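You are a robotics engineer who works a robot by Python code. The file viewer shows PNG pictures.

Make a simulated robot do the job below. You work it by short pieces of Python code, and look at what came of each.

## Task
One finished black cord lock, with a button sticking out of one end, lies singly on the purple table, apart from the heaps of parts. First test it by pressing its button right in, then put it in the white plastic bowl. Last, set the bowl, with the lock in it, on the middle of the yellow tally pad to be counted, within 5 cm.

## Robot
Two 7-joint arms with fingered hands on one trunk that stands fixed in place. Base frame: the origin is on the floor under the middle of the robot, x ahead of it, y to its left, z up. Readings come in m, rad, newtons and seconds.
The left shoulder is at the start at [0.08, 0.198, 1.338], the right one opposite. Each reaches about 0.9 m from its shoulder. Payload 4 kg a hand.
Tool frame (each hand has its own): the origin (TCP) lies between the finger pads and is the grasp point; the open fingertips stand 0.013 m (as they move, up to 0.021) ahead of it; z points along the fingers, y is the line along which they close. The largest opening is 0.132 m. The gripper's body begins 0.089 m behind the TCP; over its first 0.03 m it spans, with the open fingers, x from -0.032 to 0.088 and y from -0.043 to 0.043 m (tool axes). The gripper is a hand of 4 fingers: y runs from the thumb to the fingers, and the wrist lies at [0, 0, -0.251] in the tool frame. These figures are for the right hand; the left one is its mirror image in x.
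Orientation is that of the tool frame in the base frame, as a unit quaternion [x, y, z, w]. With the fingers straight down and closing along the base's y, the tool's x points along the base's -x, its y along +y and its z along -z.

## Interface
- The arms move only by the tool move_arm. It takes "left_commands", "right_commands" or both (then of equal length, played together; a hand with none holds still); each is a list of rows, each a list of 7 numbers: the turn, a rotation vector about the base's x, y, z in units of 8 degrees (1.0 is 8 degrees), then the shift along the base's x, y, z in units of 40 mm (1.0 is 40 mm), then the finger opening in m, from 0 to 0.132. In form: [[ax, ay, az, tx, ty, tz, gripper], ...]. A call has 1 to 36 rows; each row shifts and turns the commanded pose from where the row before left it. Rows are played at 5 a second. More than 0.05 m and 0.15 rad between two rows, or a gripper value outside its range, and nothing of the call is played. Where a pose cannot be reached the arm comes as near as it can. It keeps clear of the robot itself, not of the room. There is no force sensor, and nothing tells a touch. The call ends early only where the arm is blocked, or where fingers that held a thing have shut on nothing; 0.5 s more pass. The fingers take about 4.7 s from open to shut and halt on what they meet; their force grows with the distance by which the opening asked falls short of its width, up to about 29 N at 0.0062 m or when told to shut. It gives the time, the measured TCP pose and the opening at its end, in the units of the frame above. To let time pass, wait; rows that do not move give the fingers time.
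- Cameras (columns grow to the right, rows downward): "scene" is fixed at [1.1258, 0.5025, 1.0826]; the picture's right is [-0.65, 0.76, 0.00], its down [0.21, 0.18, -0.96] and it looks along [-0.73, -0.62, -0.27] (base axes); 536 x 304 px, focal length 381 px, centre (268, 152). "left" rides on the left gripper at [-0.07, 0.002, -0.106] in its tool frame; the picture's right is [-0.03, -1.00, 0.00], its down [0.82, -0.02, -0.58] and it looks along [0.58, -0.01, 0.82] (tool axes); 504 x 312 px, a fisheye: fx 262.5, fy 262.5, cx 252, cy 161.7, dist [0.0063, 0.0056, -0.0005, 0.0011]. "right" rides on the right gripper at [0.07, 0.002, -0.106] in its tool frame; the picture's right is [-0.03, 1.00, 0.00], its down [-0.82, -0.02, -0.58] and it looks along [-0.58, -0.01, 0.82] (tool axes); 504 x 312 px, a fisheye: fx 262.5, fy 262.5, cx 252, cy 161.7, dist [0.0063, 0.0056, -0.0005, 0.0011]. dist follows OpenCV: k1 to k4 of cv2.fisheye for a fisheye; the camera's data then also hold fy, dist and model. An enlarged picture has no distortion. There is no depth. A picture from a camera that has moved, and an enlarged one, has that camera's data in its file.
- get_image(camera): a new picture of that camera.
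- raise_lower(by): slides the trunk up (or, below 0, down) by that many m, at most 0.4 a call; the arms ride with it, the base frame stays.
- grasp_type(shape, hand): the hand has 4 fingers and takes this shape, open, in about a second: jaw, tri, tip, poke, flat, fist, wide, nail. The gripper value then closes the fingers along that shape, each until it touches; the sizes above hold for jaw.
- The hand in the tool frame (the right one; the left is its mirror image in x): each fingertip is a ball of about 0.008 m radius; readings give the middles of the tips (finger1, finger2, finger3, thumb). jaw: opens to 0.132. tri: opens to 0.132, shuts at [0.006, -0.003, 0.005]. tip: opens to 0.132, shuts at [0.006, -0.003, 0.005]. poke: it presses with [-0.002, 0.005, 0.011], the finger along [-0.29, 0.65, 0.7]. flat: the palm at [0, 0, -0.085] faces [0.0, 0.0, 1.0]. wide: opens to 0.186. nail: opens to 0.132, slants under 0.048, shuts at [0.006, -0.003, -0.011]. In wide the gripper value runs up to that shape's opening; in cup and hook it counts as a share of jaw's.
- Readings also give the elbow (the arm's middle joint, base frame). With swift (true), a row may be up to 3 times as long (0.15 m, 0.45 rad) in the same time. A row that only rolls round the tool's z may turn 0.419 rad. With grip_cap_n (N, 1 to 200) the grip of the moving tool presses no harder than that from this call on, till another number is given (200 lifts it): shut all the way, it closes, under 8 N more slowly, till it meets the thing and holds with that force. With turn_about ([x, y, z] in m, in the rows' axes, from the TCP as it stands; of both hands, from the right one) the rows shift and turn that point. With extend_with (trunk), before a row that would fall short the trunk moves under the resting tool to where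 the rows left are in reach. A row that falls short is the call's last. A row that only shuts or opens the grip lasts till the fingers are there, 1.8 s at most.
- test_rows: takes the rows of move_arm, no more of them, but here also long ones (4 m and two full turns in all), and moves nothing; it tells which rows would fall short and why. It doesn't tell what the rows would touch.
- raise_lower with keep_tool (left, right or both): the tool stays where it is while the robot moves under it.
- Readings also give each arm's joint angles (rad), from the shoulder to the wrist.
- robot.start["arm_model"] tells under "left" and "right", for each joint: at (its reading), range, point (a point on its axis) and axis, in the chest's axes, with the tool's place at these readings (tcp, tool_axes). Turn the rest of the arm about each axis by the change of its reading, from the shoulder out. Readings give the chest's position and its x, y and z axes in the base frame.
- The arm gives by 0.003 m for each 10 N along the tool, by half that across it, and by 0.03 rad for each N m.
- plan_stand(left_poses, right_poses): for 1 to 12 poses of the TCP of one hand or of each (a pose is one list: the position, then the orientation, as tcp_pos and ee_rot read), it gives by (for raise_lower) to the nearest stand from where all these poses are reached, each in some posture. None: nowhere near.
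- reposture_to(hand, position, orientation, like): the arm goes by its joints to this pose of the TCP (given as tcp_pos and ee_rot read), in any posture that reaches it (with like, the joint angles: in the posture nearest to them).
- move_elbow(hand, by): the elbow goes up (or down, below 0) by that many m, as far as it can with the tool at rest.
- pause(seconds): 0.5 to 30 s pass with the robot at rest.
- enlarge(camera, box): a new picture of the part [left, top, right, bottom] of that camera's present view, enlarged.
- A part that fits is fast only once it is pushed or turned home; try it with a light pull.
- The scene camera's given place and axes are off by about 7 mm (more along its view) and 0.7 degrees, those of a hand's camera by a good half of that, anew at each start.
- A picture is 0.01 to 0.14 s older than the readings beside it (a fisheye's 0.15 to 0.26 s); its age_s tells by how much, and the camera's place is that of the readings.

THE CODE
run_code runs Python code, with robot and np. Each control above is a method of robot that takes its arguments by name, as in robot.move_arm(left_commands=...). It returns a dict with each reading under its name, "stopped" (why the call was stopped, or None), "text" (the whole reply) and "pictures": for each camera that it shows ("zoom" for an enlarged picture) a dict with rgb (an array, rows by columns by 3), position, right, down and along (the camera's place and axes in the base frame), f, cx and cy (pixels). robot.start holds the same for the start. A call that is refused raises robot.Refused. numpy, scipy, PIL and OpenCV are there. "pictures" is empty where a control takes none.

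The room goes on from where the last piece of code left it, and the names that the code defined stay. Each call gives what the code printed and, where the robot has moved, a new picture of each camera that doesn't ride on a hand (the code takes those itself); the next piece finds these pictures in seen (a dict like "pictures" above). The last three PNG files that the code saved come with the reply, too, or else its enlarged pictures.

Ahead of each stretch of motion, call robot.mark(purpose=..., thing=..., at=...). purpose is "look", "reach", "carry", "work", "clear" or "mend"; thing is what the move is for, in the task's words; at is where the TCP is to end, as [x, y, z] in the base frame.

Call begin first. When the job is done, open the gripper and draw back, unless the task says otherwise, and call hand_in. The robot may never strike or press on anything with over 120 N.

Request:
begin()

```text
The code runs in /workdir/runs/start0.
time_s: 0.0
left_tcp_pos: [0.3695, 0.122, 0.9585]
left_ee_rot: [-0.001, 1.0, 0.0, 0.0]
left_width: 0.1317
left_shape: jaw
left_fingertips: [[-0.0181, 0.0734, 0.0045], [0.0177, 0.0743, 0.0044], [0.0177, -0.0742, 0.0055], [-0.0183, -0.0738, 0.005]]
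left_joint angles: [-0.258, -0.806, 1.449, 1.384, 1.958, 2.738, -2.496]
left_elbow: [0.0879, 0.1946, 1.1097]
right_tcp_pos: [0.3528, -0.1641, 0.9926]
right_ee_rot: [0.0, 1.0, 0.0, 0.0]
right_width: 0.1318
right_shape: jaw
right_fingertips: [[0.0175, 0.0735, 0.005], [-0.0179, 0.074, 0.0058], [-0.0178, -0.0737, 0.0046], [0.0173, -0.074, 0.005]]
right_joint angles: [-0.126, -0.995, 1.627, 1.428, 1.847, 2.861, 0.401]
right_elbow: [0.0682, -0.1989, 1.1324]
trunk travel left (down, up): [-0.748, 0.092]
chest position: [0.0002, 0.0007, 1.3388]
chest axes: [[1.0, 0.0, -0.0008], [0.0, 1.0, 0.0001], [0.0008, -0.0001, 1.0]]
at 0 s; pictures: scene
```

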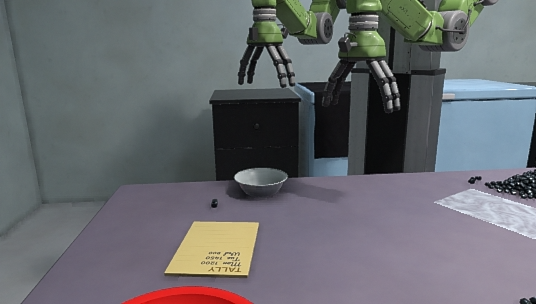

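```python
from PIL import Image
import json
print(robot.start.keys())
print(robot.start['text'])
def save(p,name,s=1):
    im=Image.fromarray(p['rgb'])
    if s!=1: im=im.resize((int(im.width*s),int(im.height*s)),Image.LANCZOS)
    im.save(name)
l=robot.get_image(camera='left')['pictures']['left']
r=robot.get_image(camera='right')['pictures']['right']
sc=robot.get_image(camera='scene')['pictures']['scene']
for p in (l,r,sc): print({k:v for k,v in p.items() if k!='rgb'})
save(l,'l.png',2);save(r,'r.png',2);save(sc,'s.png',2)
print(robot.start['arm_model'])
```

```text
dict_keys(['stopped', 'text', 'time_s', 'left_tcp_pos', 'left_ee_rot', 'left_width', 'left_shape', 'left_fingertips', 'left_joint angles', 'left_elbow', 'right_tcp_pos', 'right_ee_rot', 'right_width', 'right_shape', 'right_fingertips', 'right_joint angles', 'right_elbow', 'trunk travel left (down, up)', 'chest position', 'chest axes', 'pictures', 'arm_model'])
time_s: 0.0
left_tcp_pos: [0.3695, 0.122, 0.9585]
left_ee_rot: [-0.001, 1.0, 0.0, 0.0]
left_width: 0.1317
left_shape: jaw
left_fingertips: [[-0.0181, 0.0734, 0.0045], [0.0177, 0.0743, 0.0044], [0.0177, -0.0742, 0.0055], [-0.0183, -0.0738, 0.005]]
left_joint angles: [-0.258, -0.806, 1.449, 1.384, 1.958, 2.738, -2.496]
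left_elbow: [0.0879, 0.1946, 1.1097]
right_tcp_pos: [0.3528, -0.1641, 0.9926]
right_ee_rot: [0.0, 1.0, 0.0, 0.0]
right_width: 0.1318
right_shape: jaw
right_fingertips: [[0.0175, 0.0735, 0.005], [-0.0179, 0.074, 0.0058], [-0.0178, -0.0737, 0.0046], [0.0173, -0.074, 0.005]]
right_joint angles: [-0.126, -0.995, 1.627, 1.428, 1.847, 2.861, 0.401]
right_elbow: [0.0682, -0.1989, 1.1324]
trunk travel left (down, up): [-0.748, 0.092]
chest position: [0.0002, 0.0007, 1.3388]
chest axes: [[1.0, 0.0, -0.0008], [0.0, 1.0, 0.0001], [0.0008, -0.0001, 1.0]]
{'position': array([0.4385, 0.1236, 1.0658]), 'right': array([ 2.570e-02, -9.997e-01, -2.000e-04]), 'down': array([-0.8147, -0.021 ,  0.5796]), 'along': array([-0.5794, -0.0147, -0.815 ]), 'f': 262.5, 'cx': 252.0, 'cy': 161.7, 'fy': 262.5, 'dist': array([ 0.0063,  0.0056, -0.0005,  0.0011]), 'model': 'fisheye', 'age_s': 0.158}
{'position': array([ 0.2829, -0.1632,  1.0985]), 'right': array([ 2.570e-02,  9.997e-01, -2.000e-04]), 'down': array([ 0.8161, -0.0208,  0.5775]), 'along': array([ 0.5773, -0.015 , -0.8164]), 'f': 262.5, 'cx': 252.0, 'cy': 161.7, 'fy': 262.5, 'dist': array([ 0.0063,  0.0056, -0.0005,  0.0011]), 'model': 'fisheye', 'age_s': 0.224}
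{'position': array([1.1258, 0.5025, 1.0826]), 'right': array([-0.6451,  0.7641,  0.    ]), 'down': array([ 0.2091,  0.1765, -0.9618]), 'along': array([-0.7349, -0.6205, -0.2736]), 'f': 381.1, 'cx': 268.0, 'cy': 152.0, 'age_s': 0.089}
{'left': {'at': [-0.25813, -0.80652, 1.44775, 1.38492, 1.95808, 2.73895, -2.49617], 'range': [[-1.8675, 1.8675], [-1.15192, 2.16421], [-0.45379, 1.65806], [0.03491, 2.56563], [-2.86234, 2.86234], [-2.86234, 2.86234], [-3.00197, 3.00197]], 'point': [[0.0788, 0.1977, 0.1002], [0.0789, 0.1976, 0.0002], [-0.0383, 0.2286, -0.1161], [0.0869, 0.1956, -0.229], [0.187, 0.1691, -0.2184], [0.3671, 0.1216, -0.127], [0.3671, 0.1216, -0.197]], 'axis': [[-0.0008, 0.0001, 1.0], [-0.2553, -0.9669, -0.0001], [-0.2553, -0.9669, -0.0001], [-0.2553, -0.9669, -0.0001], [-0.868, 0.2293, -0.4405], [-0.6921, 0.521, 0.4995], [-0.0009, 0.0001, 1.0]], 'slides': [False, False, False, False, False, False, False], 'tcp': [0.3673, 0.1215, -0.3783], 'tool_axes': [[-1.0, 0.0001, -0.0009], [0.0001, 1.0, -0.0001], [0.0009, -0.0001, -1.0]]}, 'right': {'at': [-0.12497, -0.99501, 1.62717, 1.42803, 1.84691, 2.86007, 0.40108], 'range': [[-1.8675, 1.8675], [-1.15192, 2.16421], [-0.45379, 1.65806], [0.03491, 2.56563], [-2.86234, 2.86234], [-2.86234, 2.86234], [-3.00197, 3.00197]], 'point': [[0.0788, -0.1974, 0.1003], [0.0789, -0.1974, 0.0002], [-0.0608, -0.215, -0.0913], [0.0666, -0.199, -0.2054], [0.1689, -0.1861, -0.1912], [0.3505, -0.1633, -0.0935], [0.3505, -0.1633, -0.1635]], 'axis': [[0.0008, -0.0001, -1.0], [0.1247, -0.9922, 0.0002], [0.1247, -0.9922, 0.0002], [0.1247, -0.9922, 0.0002], [0.8753, 0.1101, 0.4709], [0.7976, 0.3381, -0.4995], [0.0009, -0.0001, -1.0]], 'slides': [False, False, False, False, False, False, False], 'tcp': [0.3507, -0.1633, -0.3449], 'tool_axes': [[-1.0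, 0.0, -0.0009], [0.0, 1.0, -0.0001], [0.0009, -0.0001, -1.0]]}}
at 0 s; pictures: l.png, r.png, s.png
```

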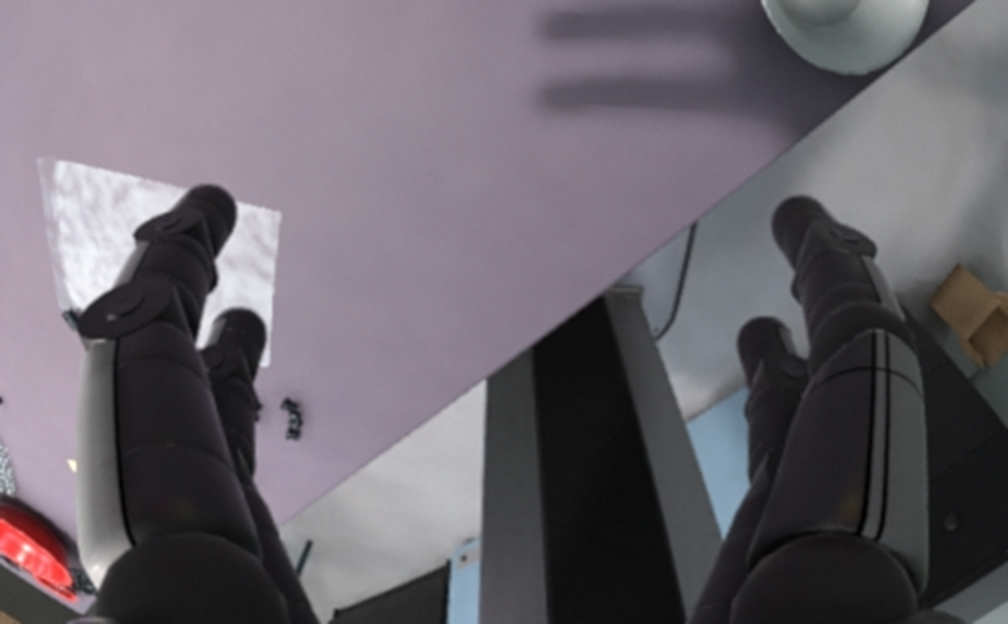

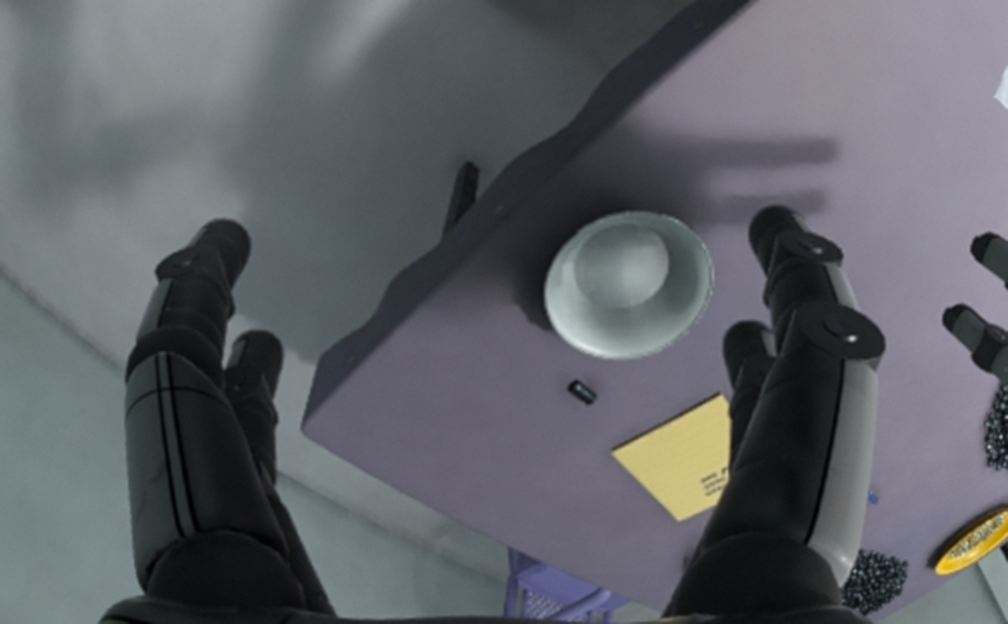

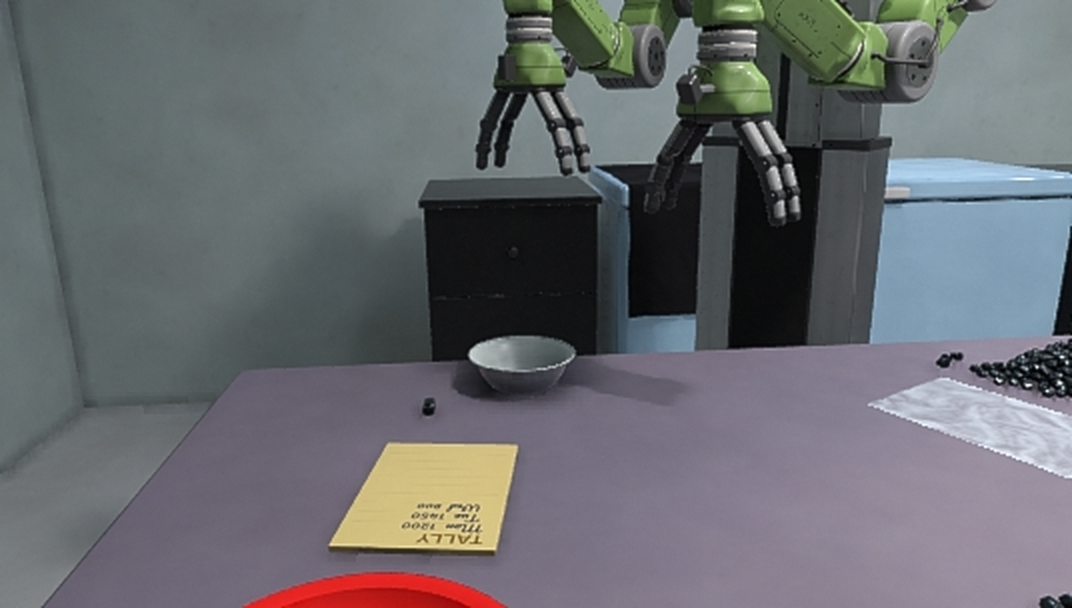

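```python
def enl(cam,box,name=None,s=1):
    z=robot.enlarge(camera=cam,box=[int(b) for b in box])['pictures']['zoom']
    if name: save(z,name,s)
    return z
z1=enl('scene',[184,183,244,223],'a.png',2)
z2=enl('right',[261,176,321,216],'b.png',2)
z3=enl('right',[250,90,380,200],'c.png',2)
for p in (z1,z2,z3): print(p['rgb'].shape,{k:v for k,v in p.items() if k!='rgb'})
```

```text
(304, 536, 3) {'position': array([1.1258, 0.5025, 1.0826]), 'right': array([-0.6451,  0.7641,  0.    ]), 'down': array([ 0.2091,  0.1765, -0.9618]), 'along': array([-0.7349, -0.6205, -0.2736]), 'f': 2896.5, 'cx': 678.4, 'cy': -235.6, 'age_s': 0.089}
(504, 504, 3) {'position': array([ 0.2829, -0.1632,  1.0985]), 'right': array([ 2.570e-02,  9.997e-01, -2.000e-04]), 'down': array([ 0.8161, -0.0208,  0.5775]), 'along': array([ 0.5773, -0.015 , -0.8164]), 'f': 1880.2, 'cx': -37.2, 'cy': -1.6, 'age_s': 0.224}
(504, 504, 3) {'position': array([ 0.2829, -0.1632,  1.0985]), 'right': array([ 2.570e-02,  9.997e-01, -2.000e-04]), 'down': array([ 0.8161, -0.0208,  0.5775]), 'along': array([ 0.5773, -0.015 , -0.8164]), 'f': 913.3, 'cx': 7.0, 'cy': 318.0, 'age_s': 0.224}
at 0 s; pictures: a.png, b.png, c.png
```

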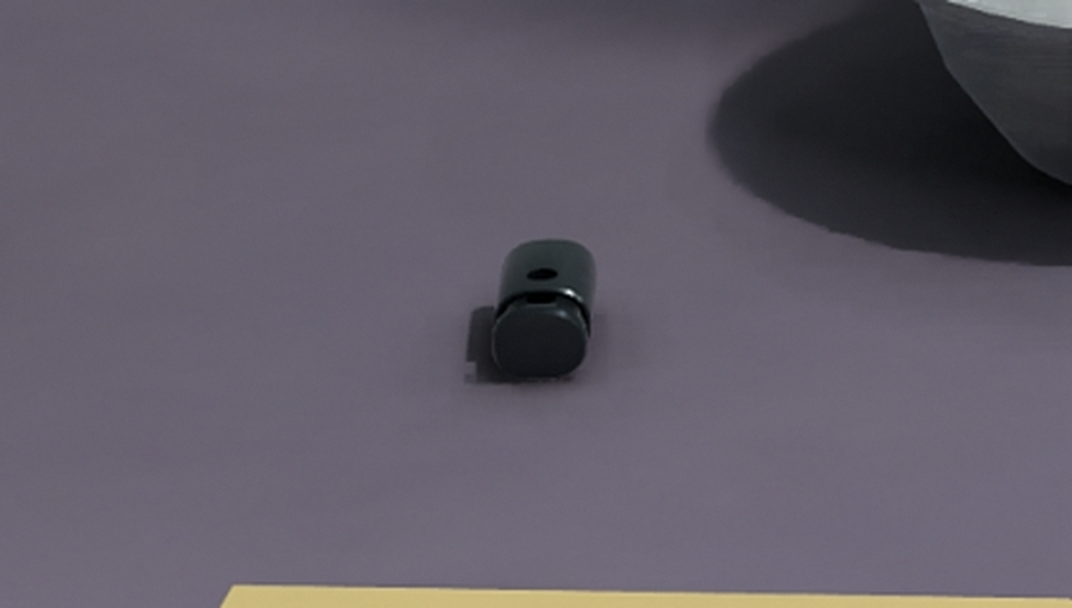

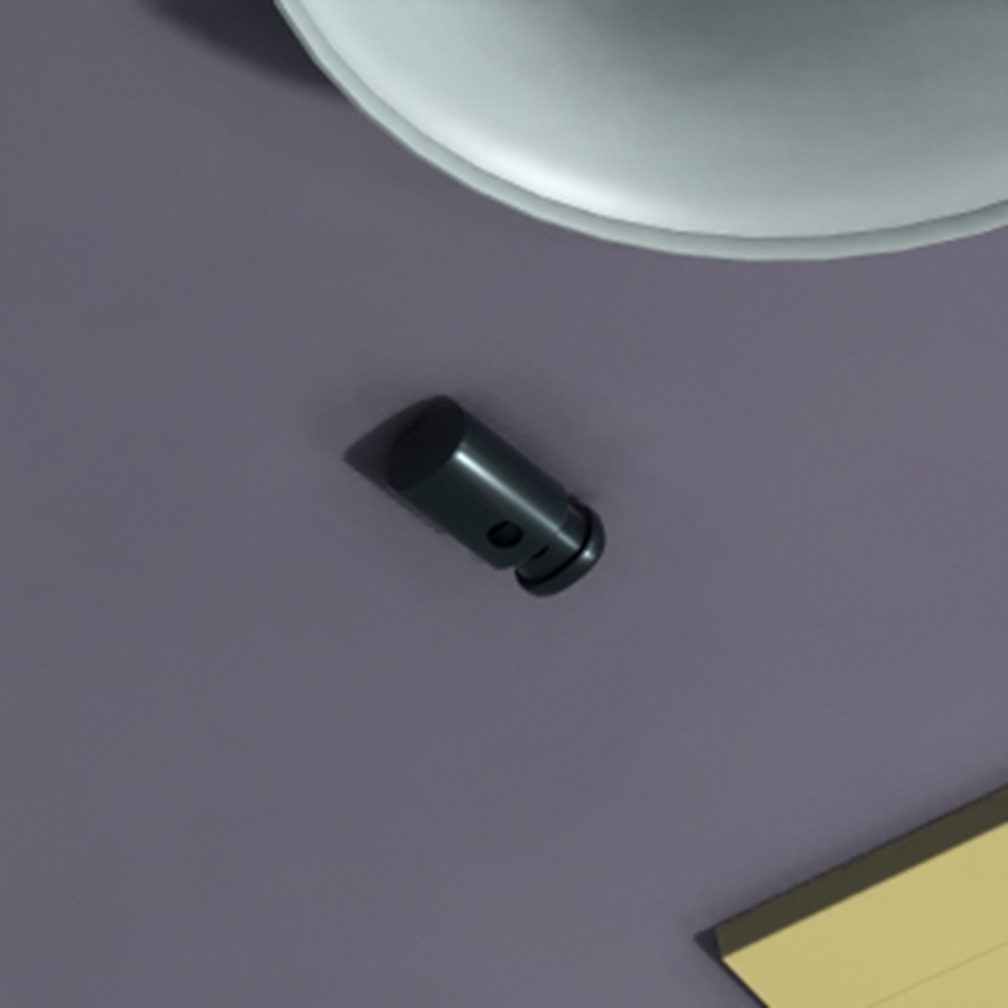

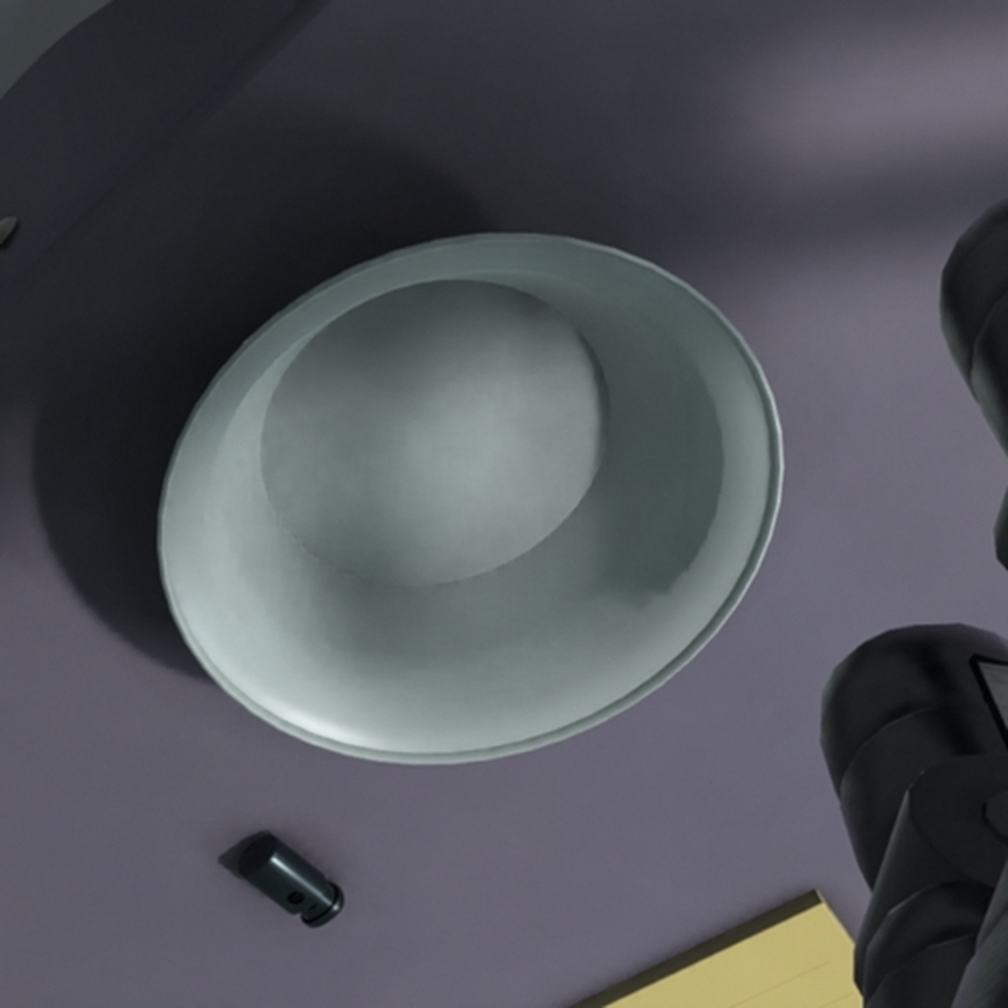

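```python
import cv2
from scipy.spatial.transform import Rotation as Rot
from scipy.optimize import least_squares
np.set_printoptions(precision=4,suppress=True)
def ray(p,u,v):
    if p.get('model')=='fisheye':
        K=np.array([[p['f'],0,p['cx']],[0,p['fy'],p['cy']],[0,0,1.]])
        x,y=cv2.fisheye.undistortPoints(np.array([[[u,v]]],float),K,np.array(p['dist'],float))[0,0]
    else:
        x=(u-p['cx'])/p['f'];y=(v-p['cy'])/p['f']
    d=x*np.array(p['right'])+y*np.array(p['down'])+np.array(p['along'])
    return np.array(p['position']),d/np.linalg.norm(d)
def proj(p,X):
    X=np.atleast_2d(X)-p['position']
    c=np.stack([X@p['right'],X@p['down'],X@p['along']],1)
    if p.get('model')=='fisheye':
        rr=np.hypot(c[:,0],c[:,1]);th=np.arctan2(rr,c[:,2]);k=p['dist']
        td=th*(1+k[0]*th**2+k[1]*th**4+k[2]*th**6+k[3]*th**8)
        return np.stack([p['cx']+p['f']*td*c[:,0]/rr,p['cy']+p['fy']*td*c[:,1]/rr],1)
    return np.stack([p['cx']+p['f']*c[:,0]/c[:,2],p['cy']+p['f']*c[:,1]/c[:,2]],1)
def tri(*rays):
    A=np.zeros((3,3));b=np.zeros(3)
    for o,d in rays:
        M=np.eye(3)-np.outer(d,d);A+=M;b+=M@o
    X=np.linalg.solve(A,b)
    return X,[np.linalg.norm(np.cross(X-o,d)) for o,d in rays]
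def onz(p,u,v,z):
    o,d=ray(p,u,v);return o+d*(z-o[2])/d[2]
print('hole',tri(ray(z1,542/2,273/2),ray(z2,505/2,535/2)))
print('pad corner',tri(ray(z1,233/2,586/2),ray(z2,723/2,959/2)))
print('table corner',tri(ray(sc,243/2,371/2),ray(r,302/2,428/2)))
z4=enl('scene',[150,210,275,285],'a.png',2)
z5=enl('right',[295,185,385,275],'b.png',2)
z6=enl('scene',[220,158,300,204],'c.png',2)
```

```text
hole (array([ 0.609 , -0.0952,  0.7503]), [np.float64(0.005336971639250044), np.float64(0.005336971639250053)])
pad corner (array([ 0.6959, -0.0589,  0.7449]), [np.float64(0.005213813971271839), np.float64(0.005213813971271863)])
table corner (array([ 0.6665, -0.3845,  0.7336]), [np.float64(0.004681644412068854), np.float64(0.004681644412068948)])
at 0 s; pictures: a.png, b.png, c.png
```

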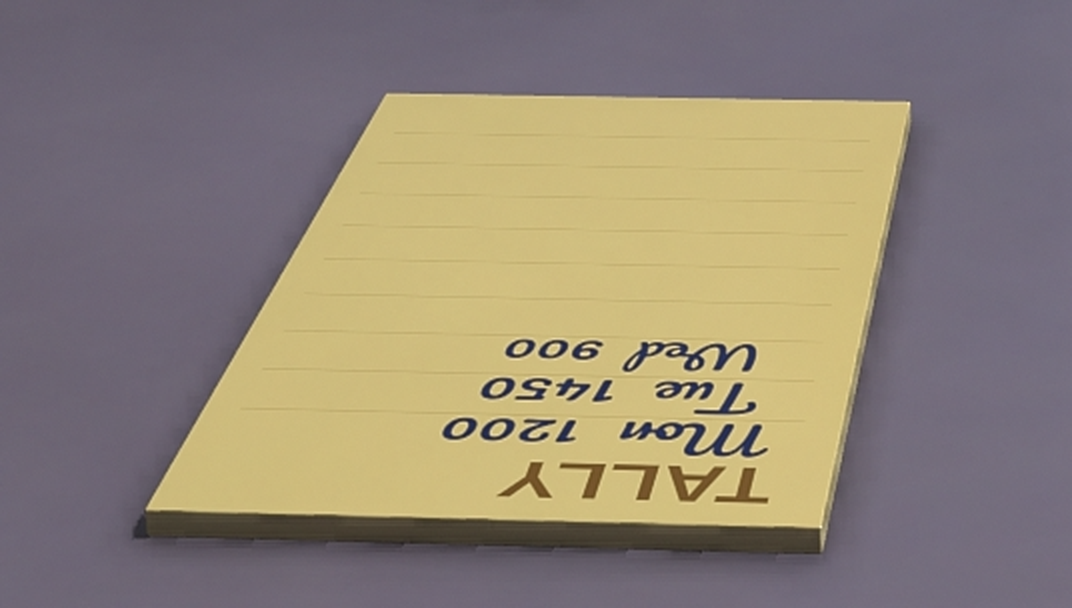

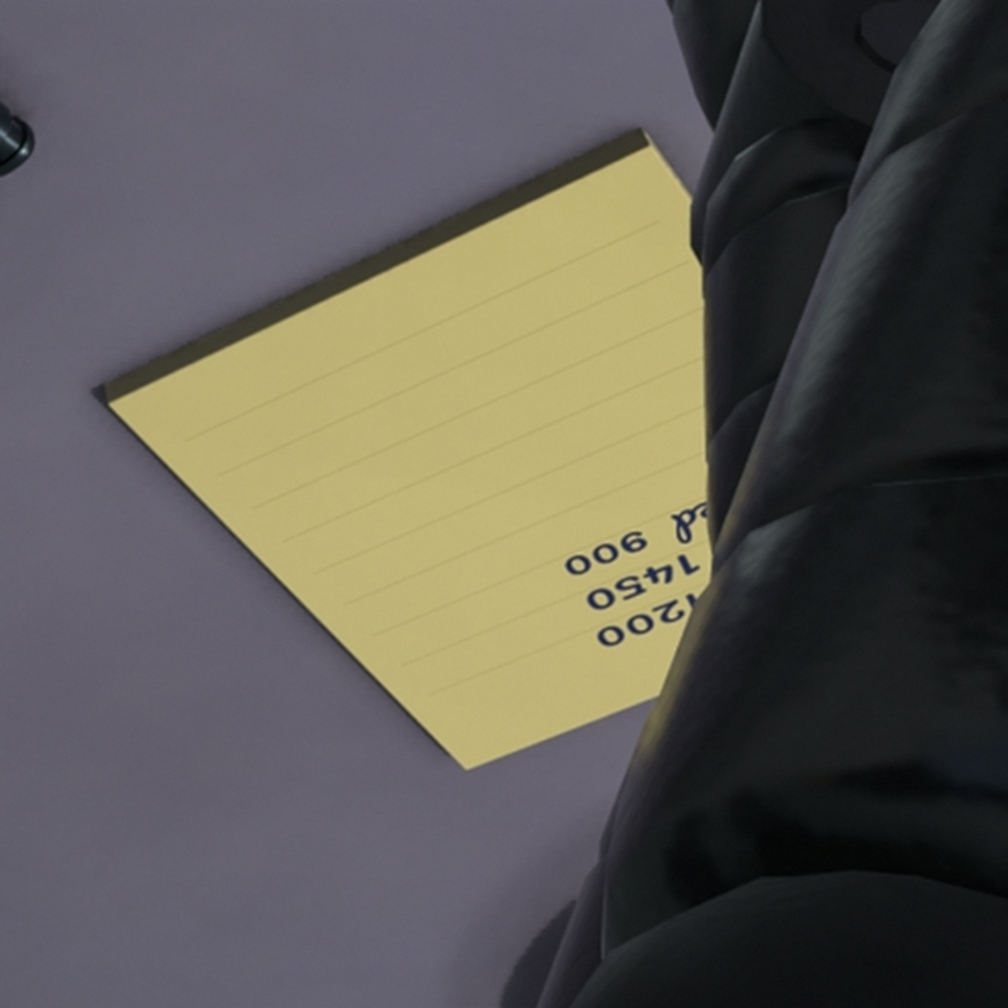

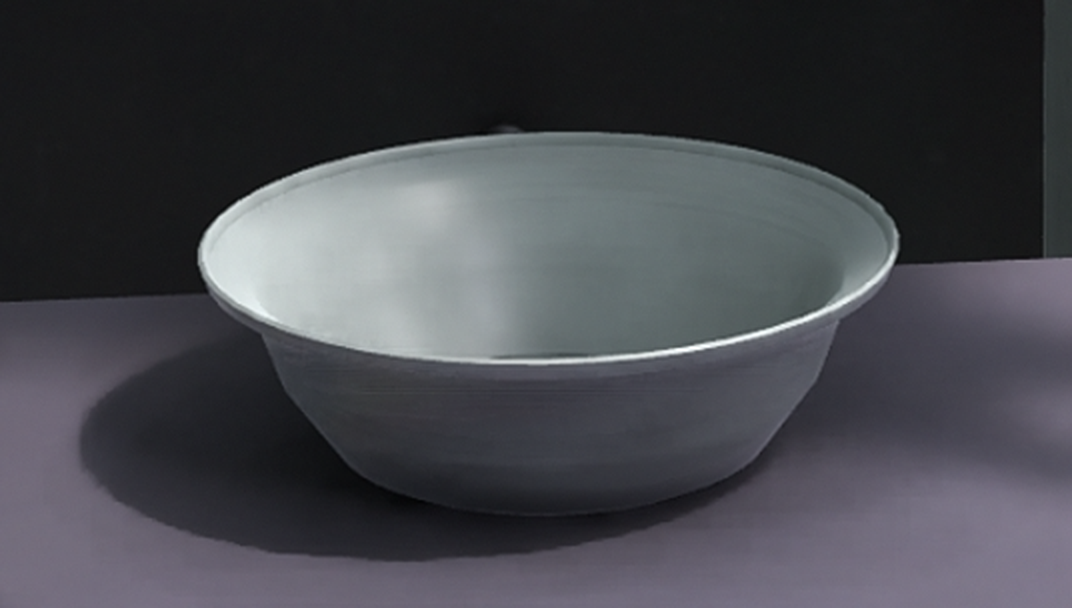

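```python
st=robot.start
def tips(res,h):
    R=Rot.from_quat(res[h+'_ee_rot']);return R.apply(np.array(res[h+'_fingertips']))+np.array(res[h+'_tcp_pos'])
def overlay(p,pts,name,s=2,rad=None,col=(255,0,0)):
    im=cv2.resize(p['rgb'],None,fx=s,fy=s,interpolation=cv2.INTER_CUBIC).copy()
    for X in pts:
        u=proj(p,X)[0]*s
        if rad:
            o=np.array(p['position']);d=X-o;D=np.linalg.norm(d);d=d/D
            a=np.cross(d,[0.3,0.2,1]);a/=np.linalg.norm(a);b=np.cross(d,a)
            t=np.linspace(0,2*np.pi,40);al=np.arcsin(rad/D)
            P=o+np.cos(al)*d+np.sin(al)*(np.outer(np.cos(t),a)+np.outer(np.sin(t),b))
            for q in proj(p,P)*s: cv2.circle(im,(int(q[0]),int(q[1])),1,col,-1)
        cv2.circle(im,(int(u[0]),int(u[1])),2,col,-1)
    Image.fromarray(im).save(name)
z7=enl('scene',[222,50,312,96]);overlay(z7,tips(st,'right'),'a.png',rad=0.008)
z8=enl('scene',[312,72,410,120]);overlay(z8,tips(st,'left'),'b.png',rad=0.008)
overlay(r,tips(st,'right'),'c.png',s=3,rad=0.008)
```

```text
at 0 s; pictures: a.png, b.png, c.png
```

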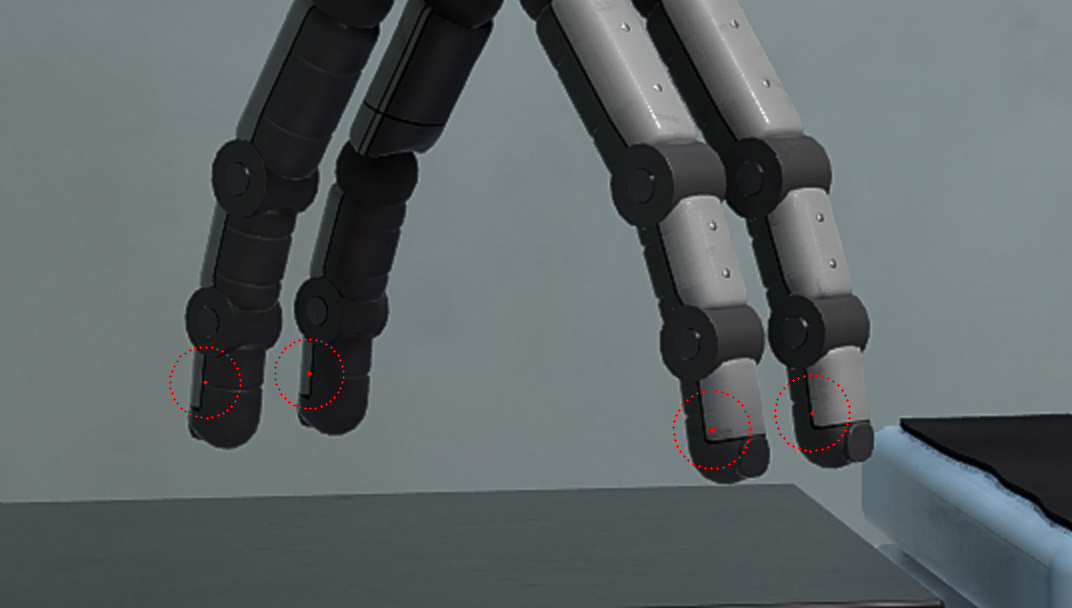

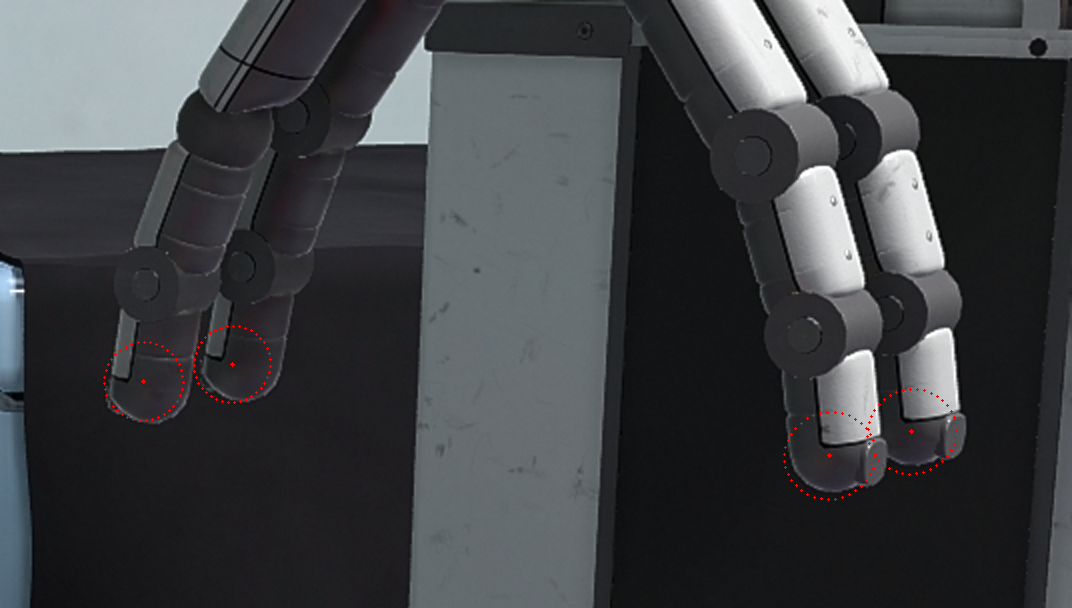

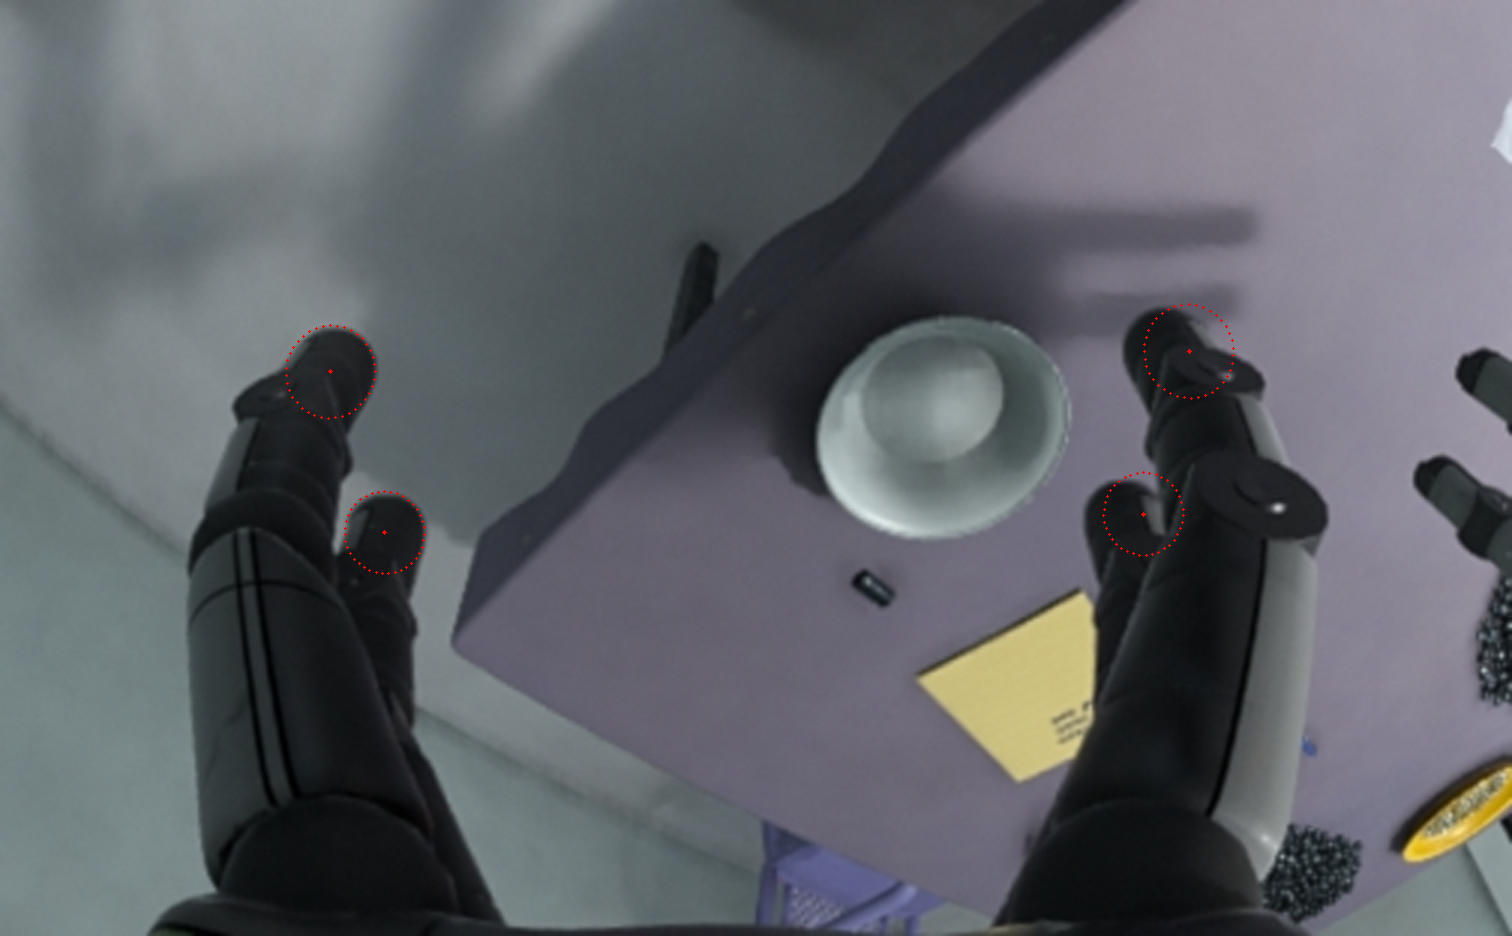

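```python
z9=enl('right',[80,100,170,200]);overlay(z9,tips(st,'right'),'a.png',rad=0.008)
z10=enl('right',[345,92,435,192]);overlay(z10,tips(st,'right'),'b.png',rad=0.008)
z11=enl('right',[440,100,504,190]);overlay(z11,tips(st,'left'),'c.png',rad=0.008)
```

```text
at 0 s; pictures: a.png, b.png, c.png
```

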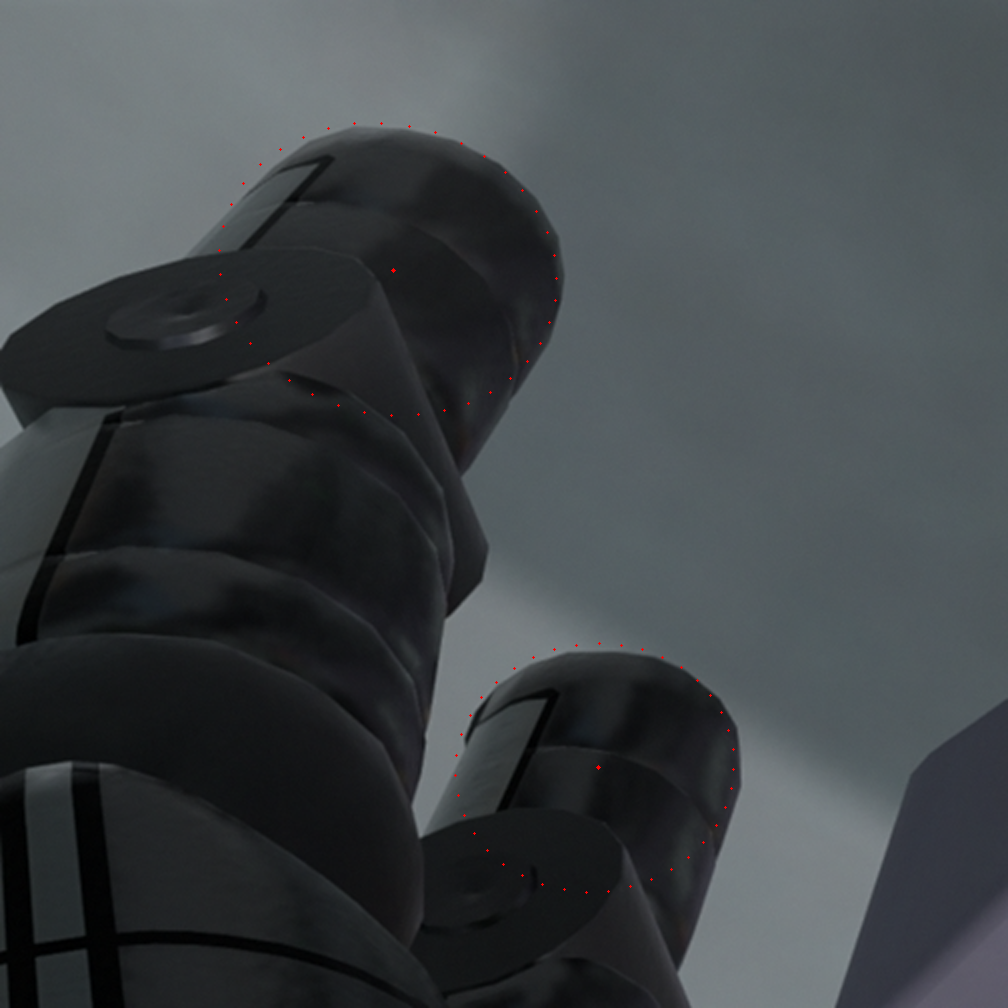

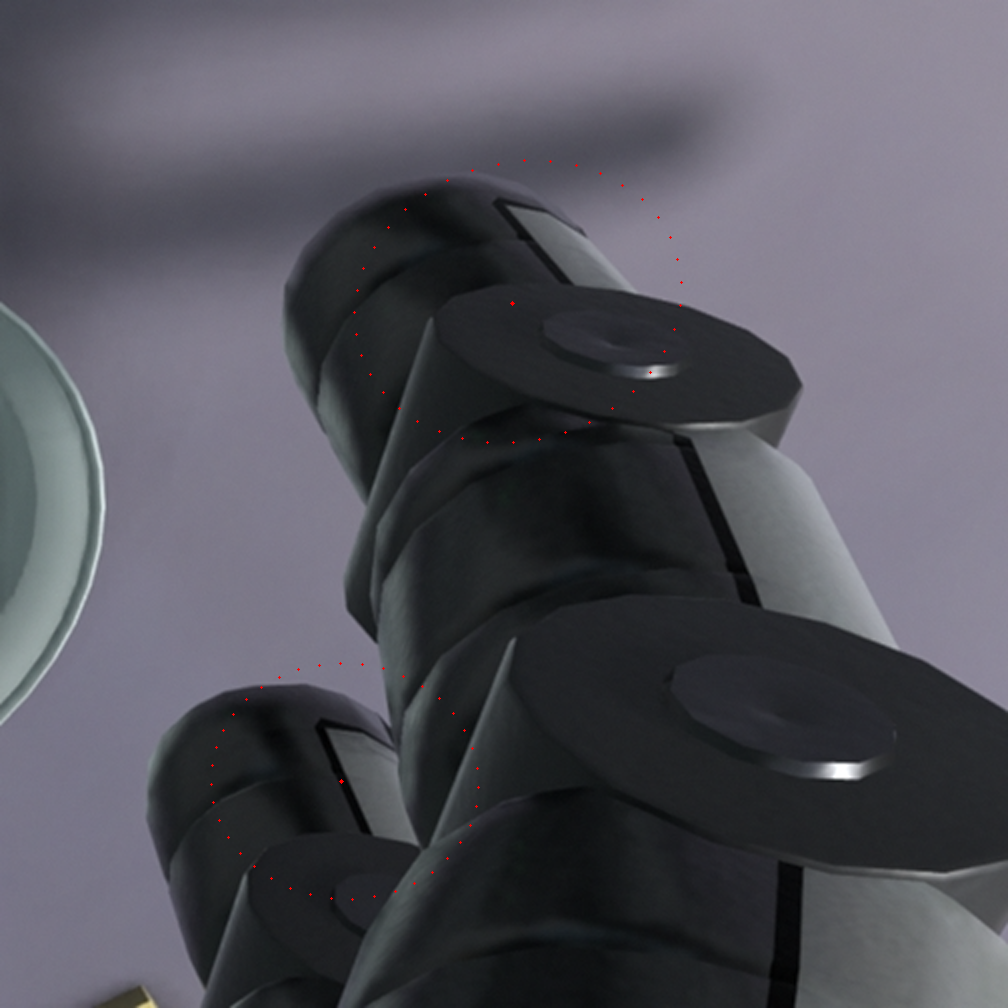

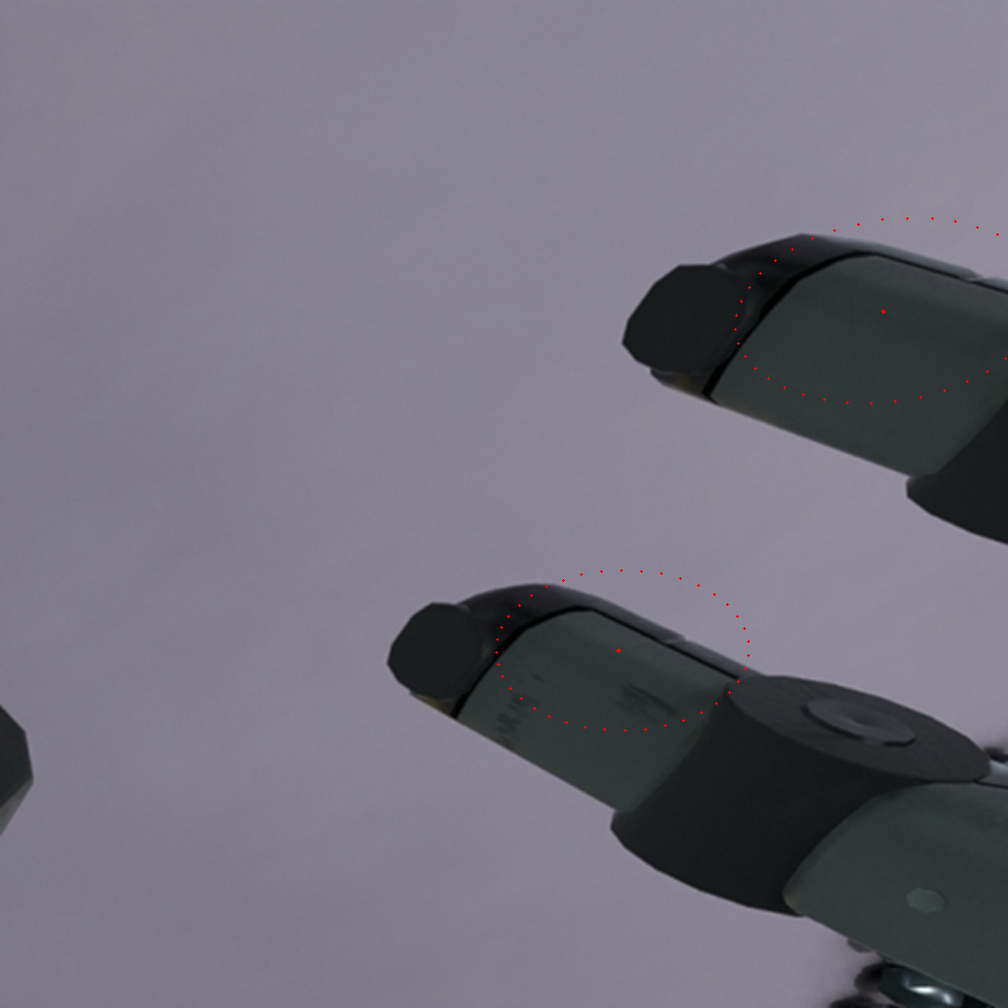

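```python
z12=enl('left',[370,0,480,60],'a.png',2)
z13=enl('left',[10,70,170,230],'b.png',2)
z14=enl('scene',[425,160,536,245],'c.png',2)
```

```text
at 0 s; pictures: a.png, b.png, c.png
```

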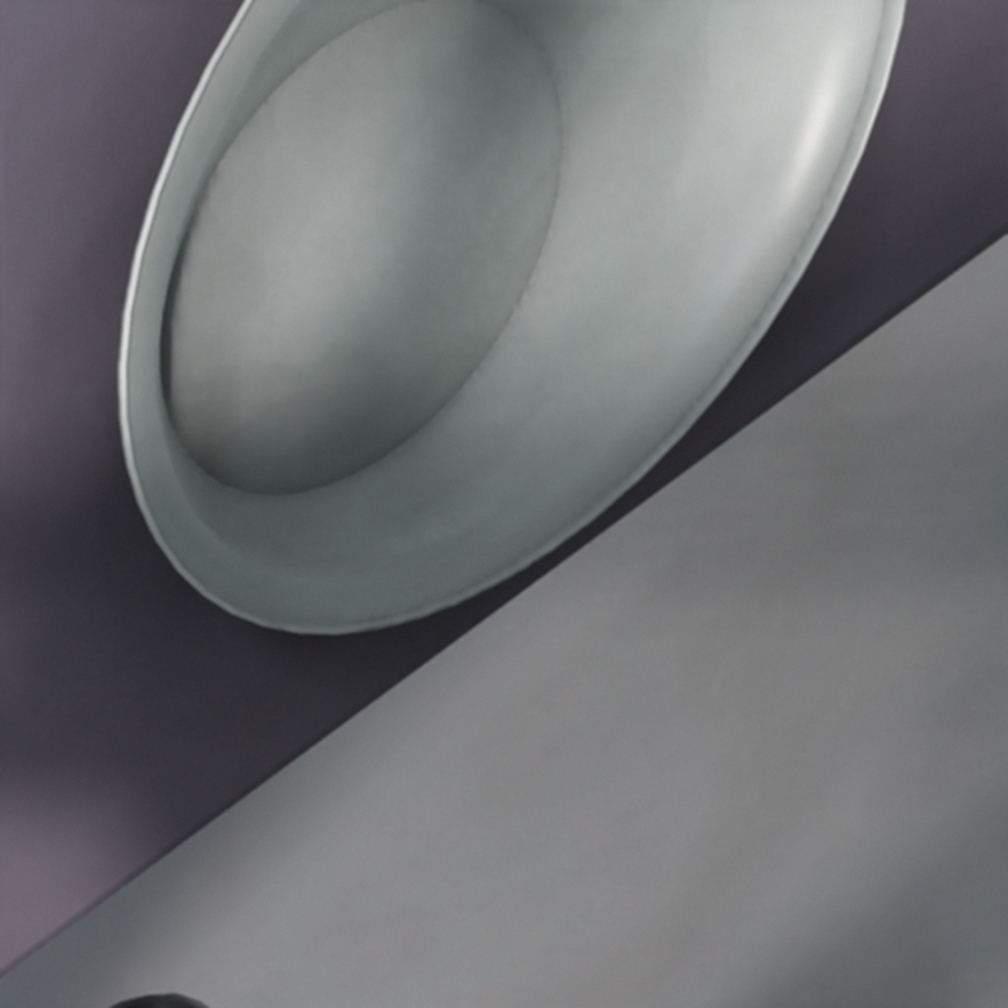

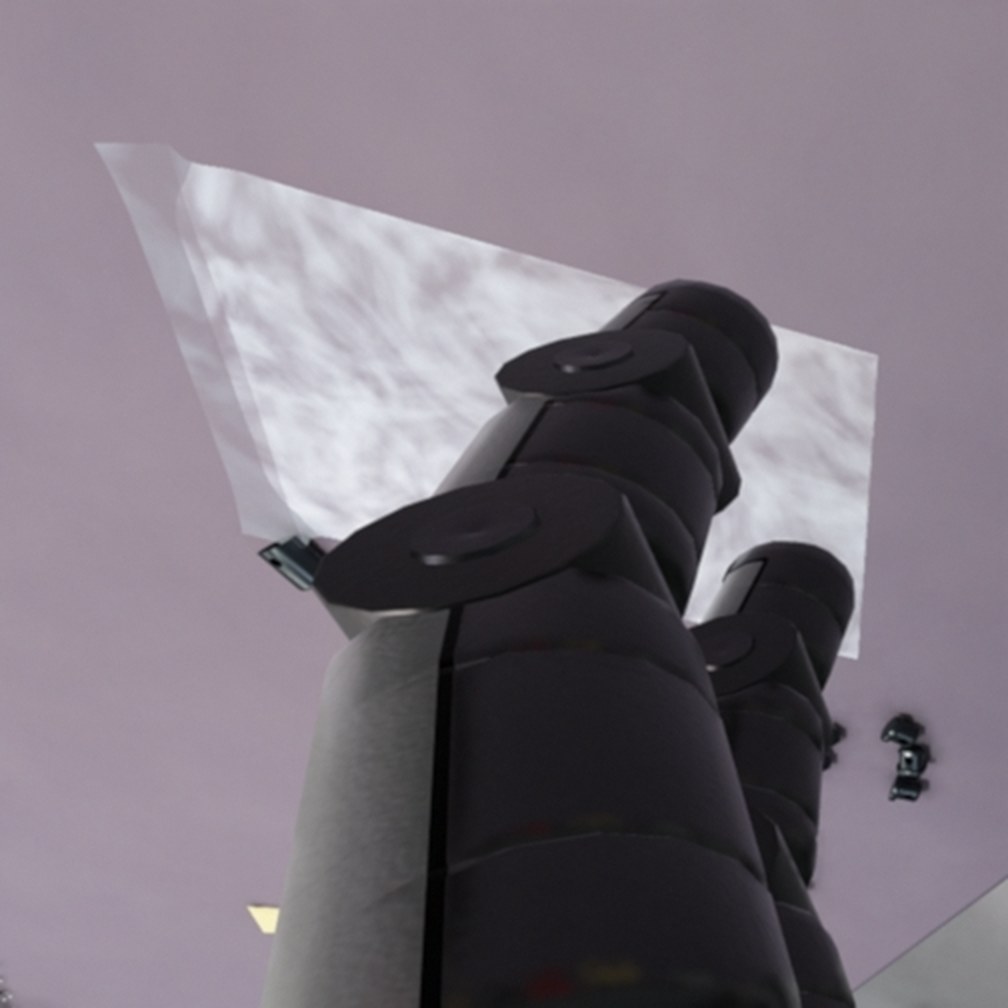

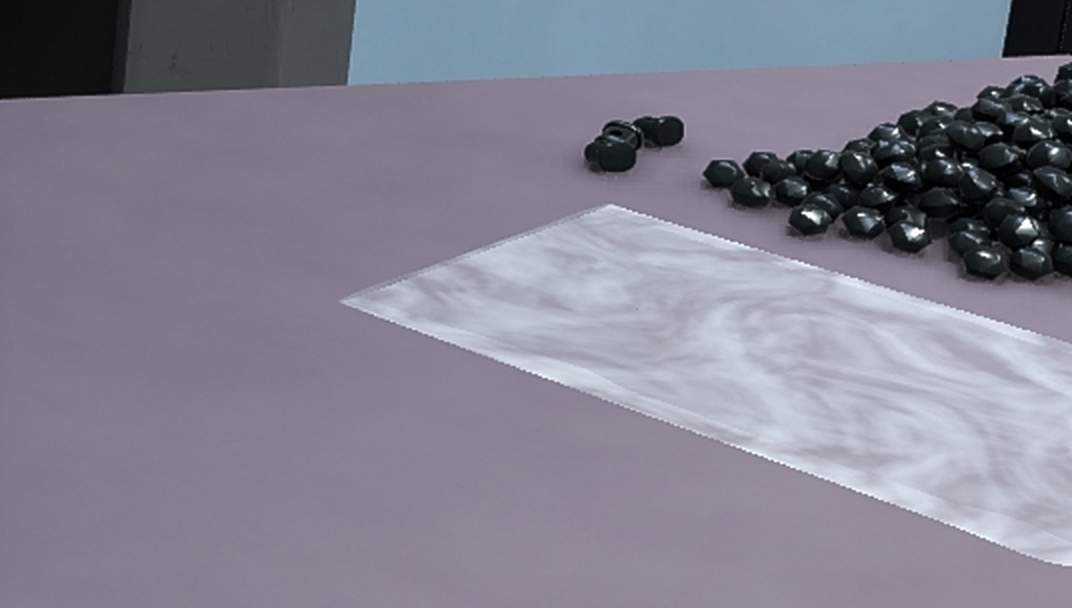

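```python
z15=enl('left',[22,146,52,176],'c.png',1)
z16=enl('left',[360,90,445,190]);overlay(z16,tips(st,'left'),'a.png',rad=0.008)
overlay(z13,tips(st,'left'),'b.png',rad=0.008)
# forward kinematics from the arm model
def fk(res,h,q=None,full=False):
    m=robot.start['arm_model'][h]
    q=np.array(res[h+'_joint angles'] if q is None else q)
    T=np.eye(4);pts=[]
    for i in range(7):
        pts.append((T@np.r_[m['point'][i],1])[:3])
        R=Rot.from_rotvec(np.array(m['axis'][i])/np.linalg.norm(m['axis'][i])*(q[i]-m['at'][i])).as_matrix()
        p=np.array(m['point'][i]);Ti=np.eye(4);Ti[:3,:3]=R;Ti[:3,3]=p-R@p;T=T@Ti
    C=np.array(res['chest axes']).T;c=np.array(res['chest position'])
    pos=C@(T@np.r_[m['tcp'],1])[:3]+c;Rm=C@T[:3,:3]@np.array(m['tool_axes']).T
    if full: return pos,Rm,np.array([C@p+c for p in pts])
    return pos,Rm
print(fk(st,'right')[0],st['right_tcp_pos'],fk(st,'left')[0],st['left_tcp_pos'])
g=robot.get_image(camera='right');print(g['text'])
```

```text
[ 0.3505 -0.1621  0.9935] [0.3528, -0.1641, 0.9926] [0.3677 0.1224 0.9606] [0.3695, 0.122, 0.9585]
taken
at 0 s; pictures: c.png, a.png, b.png
```

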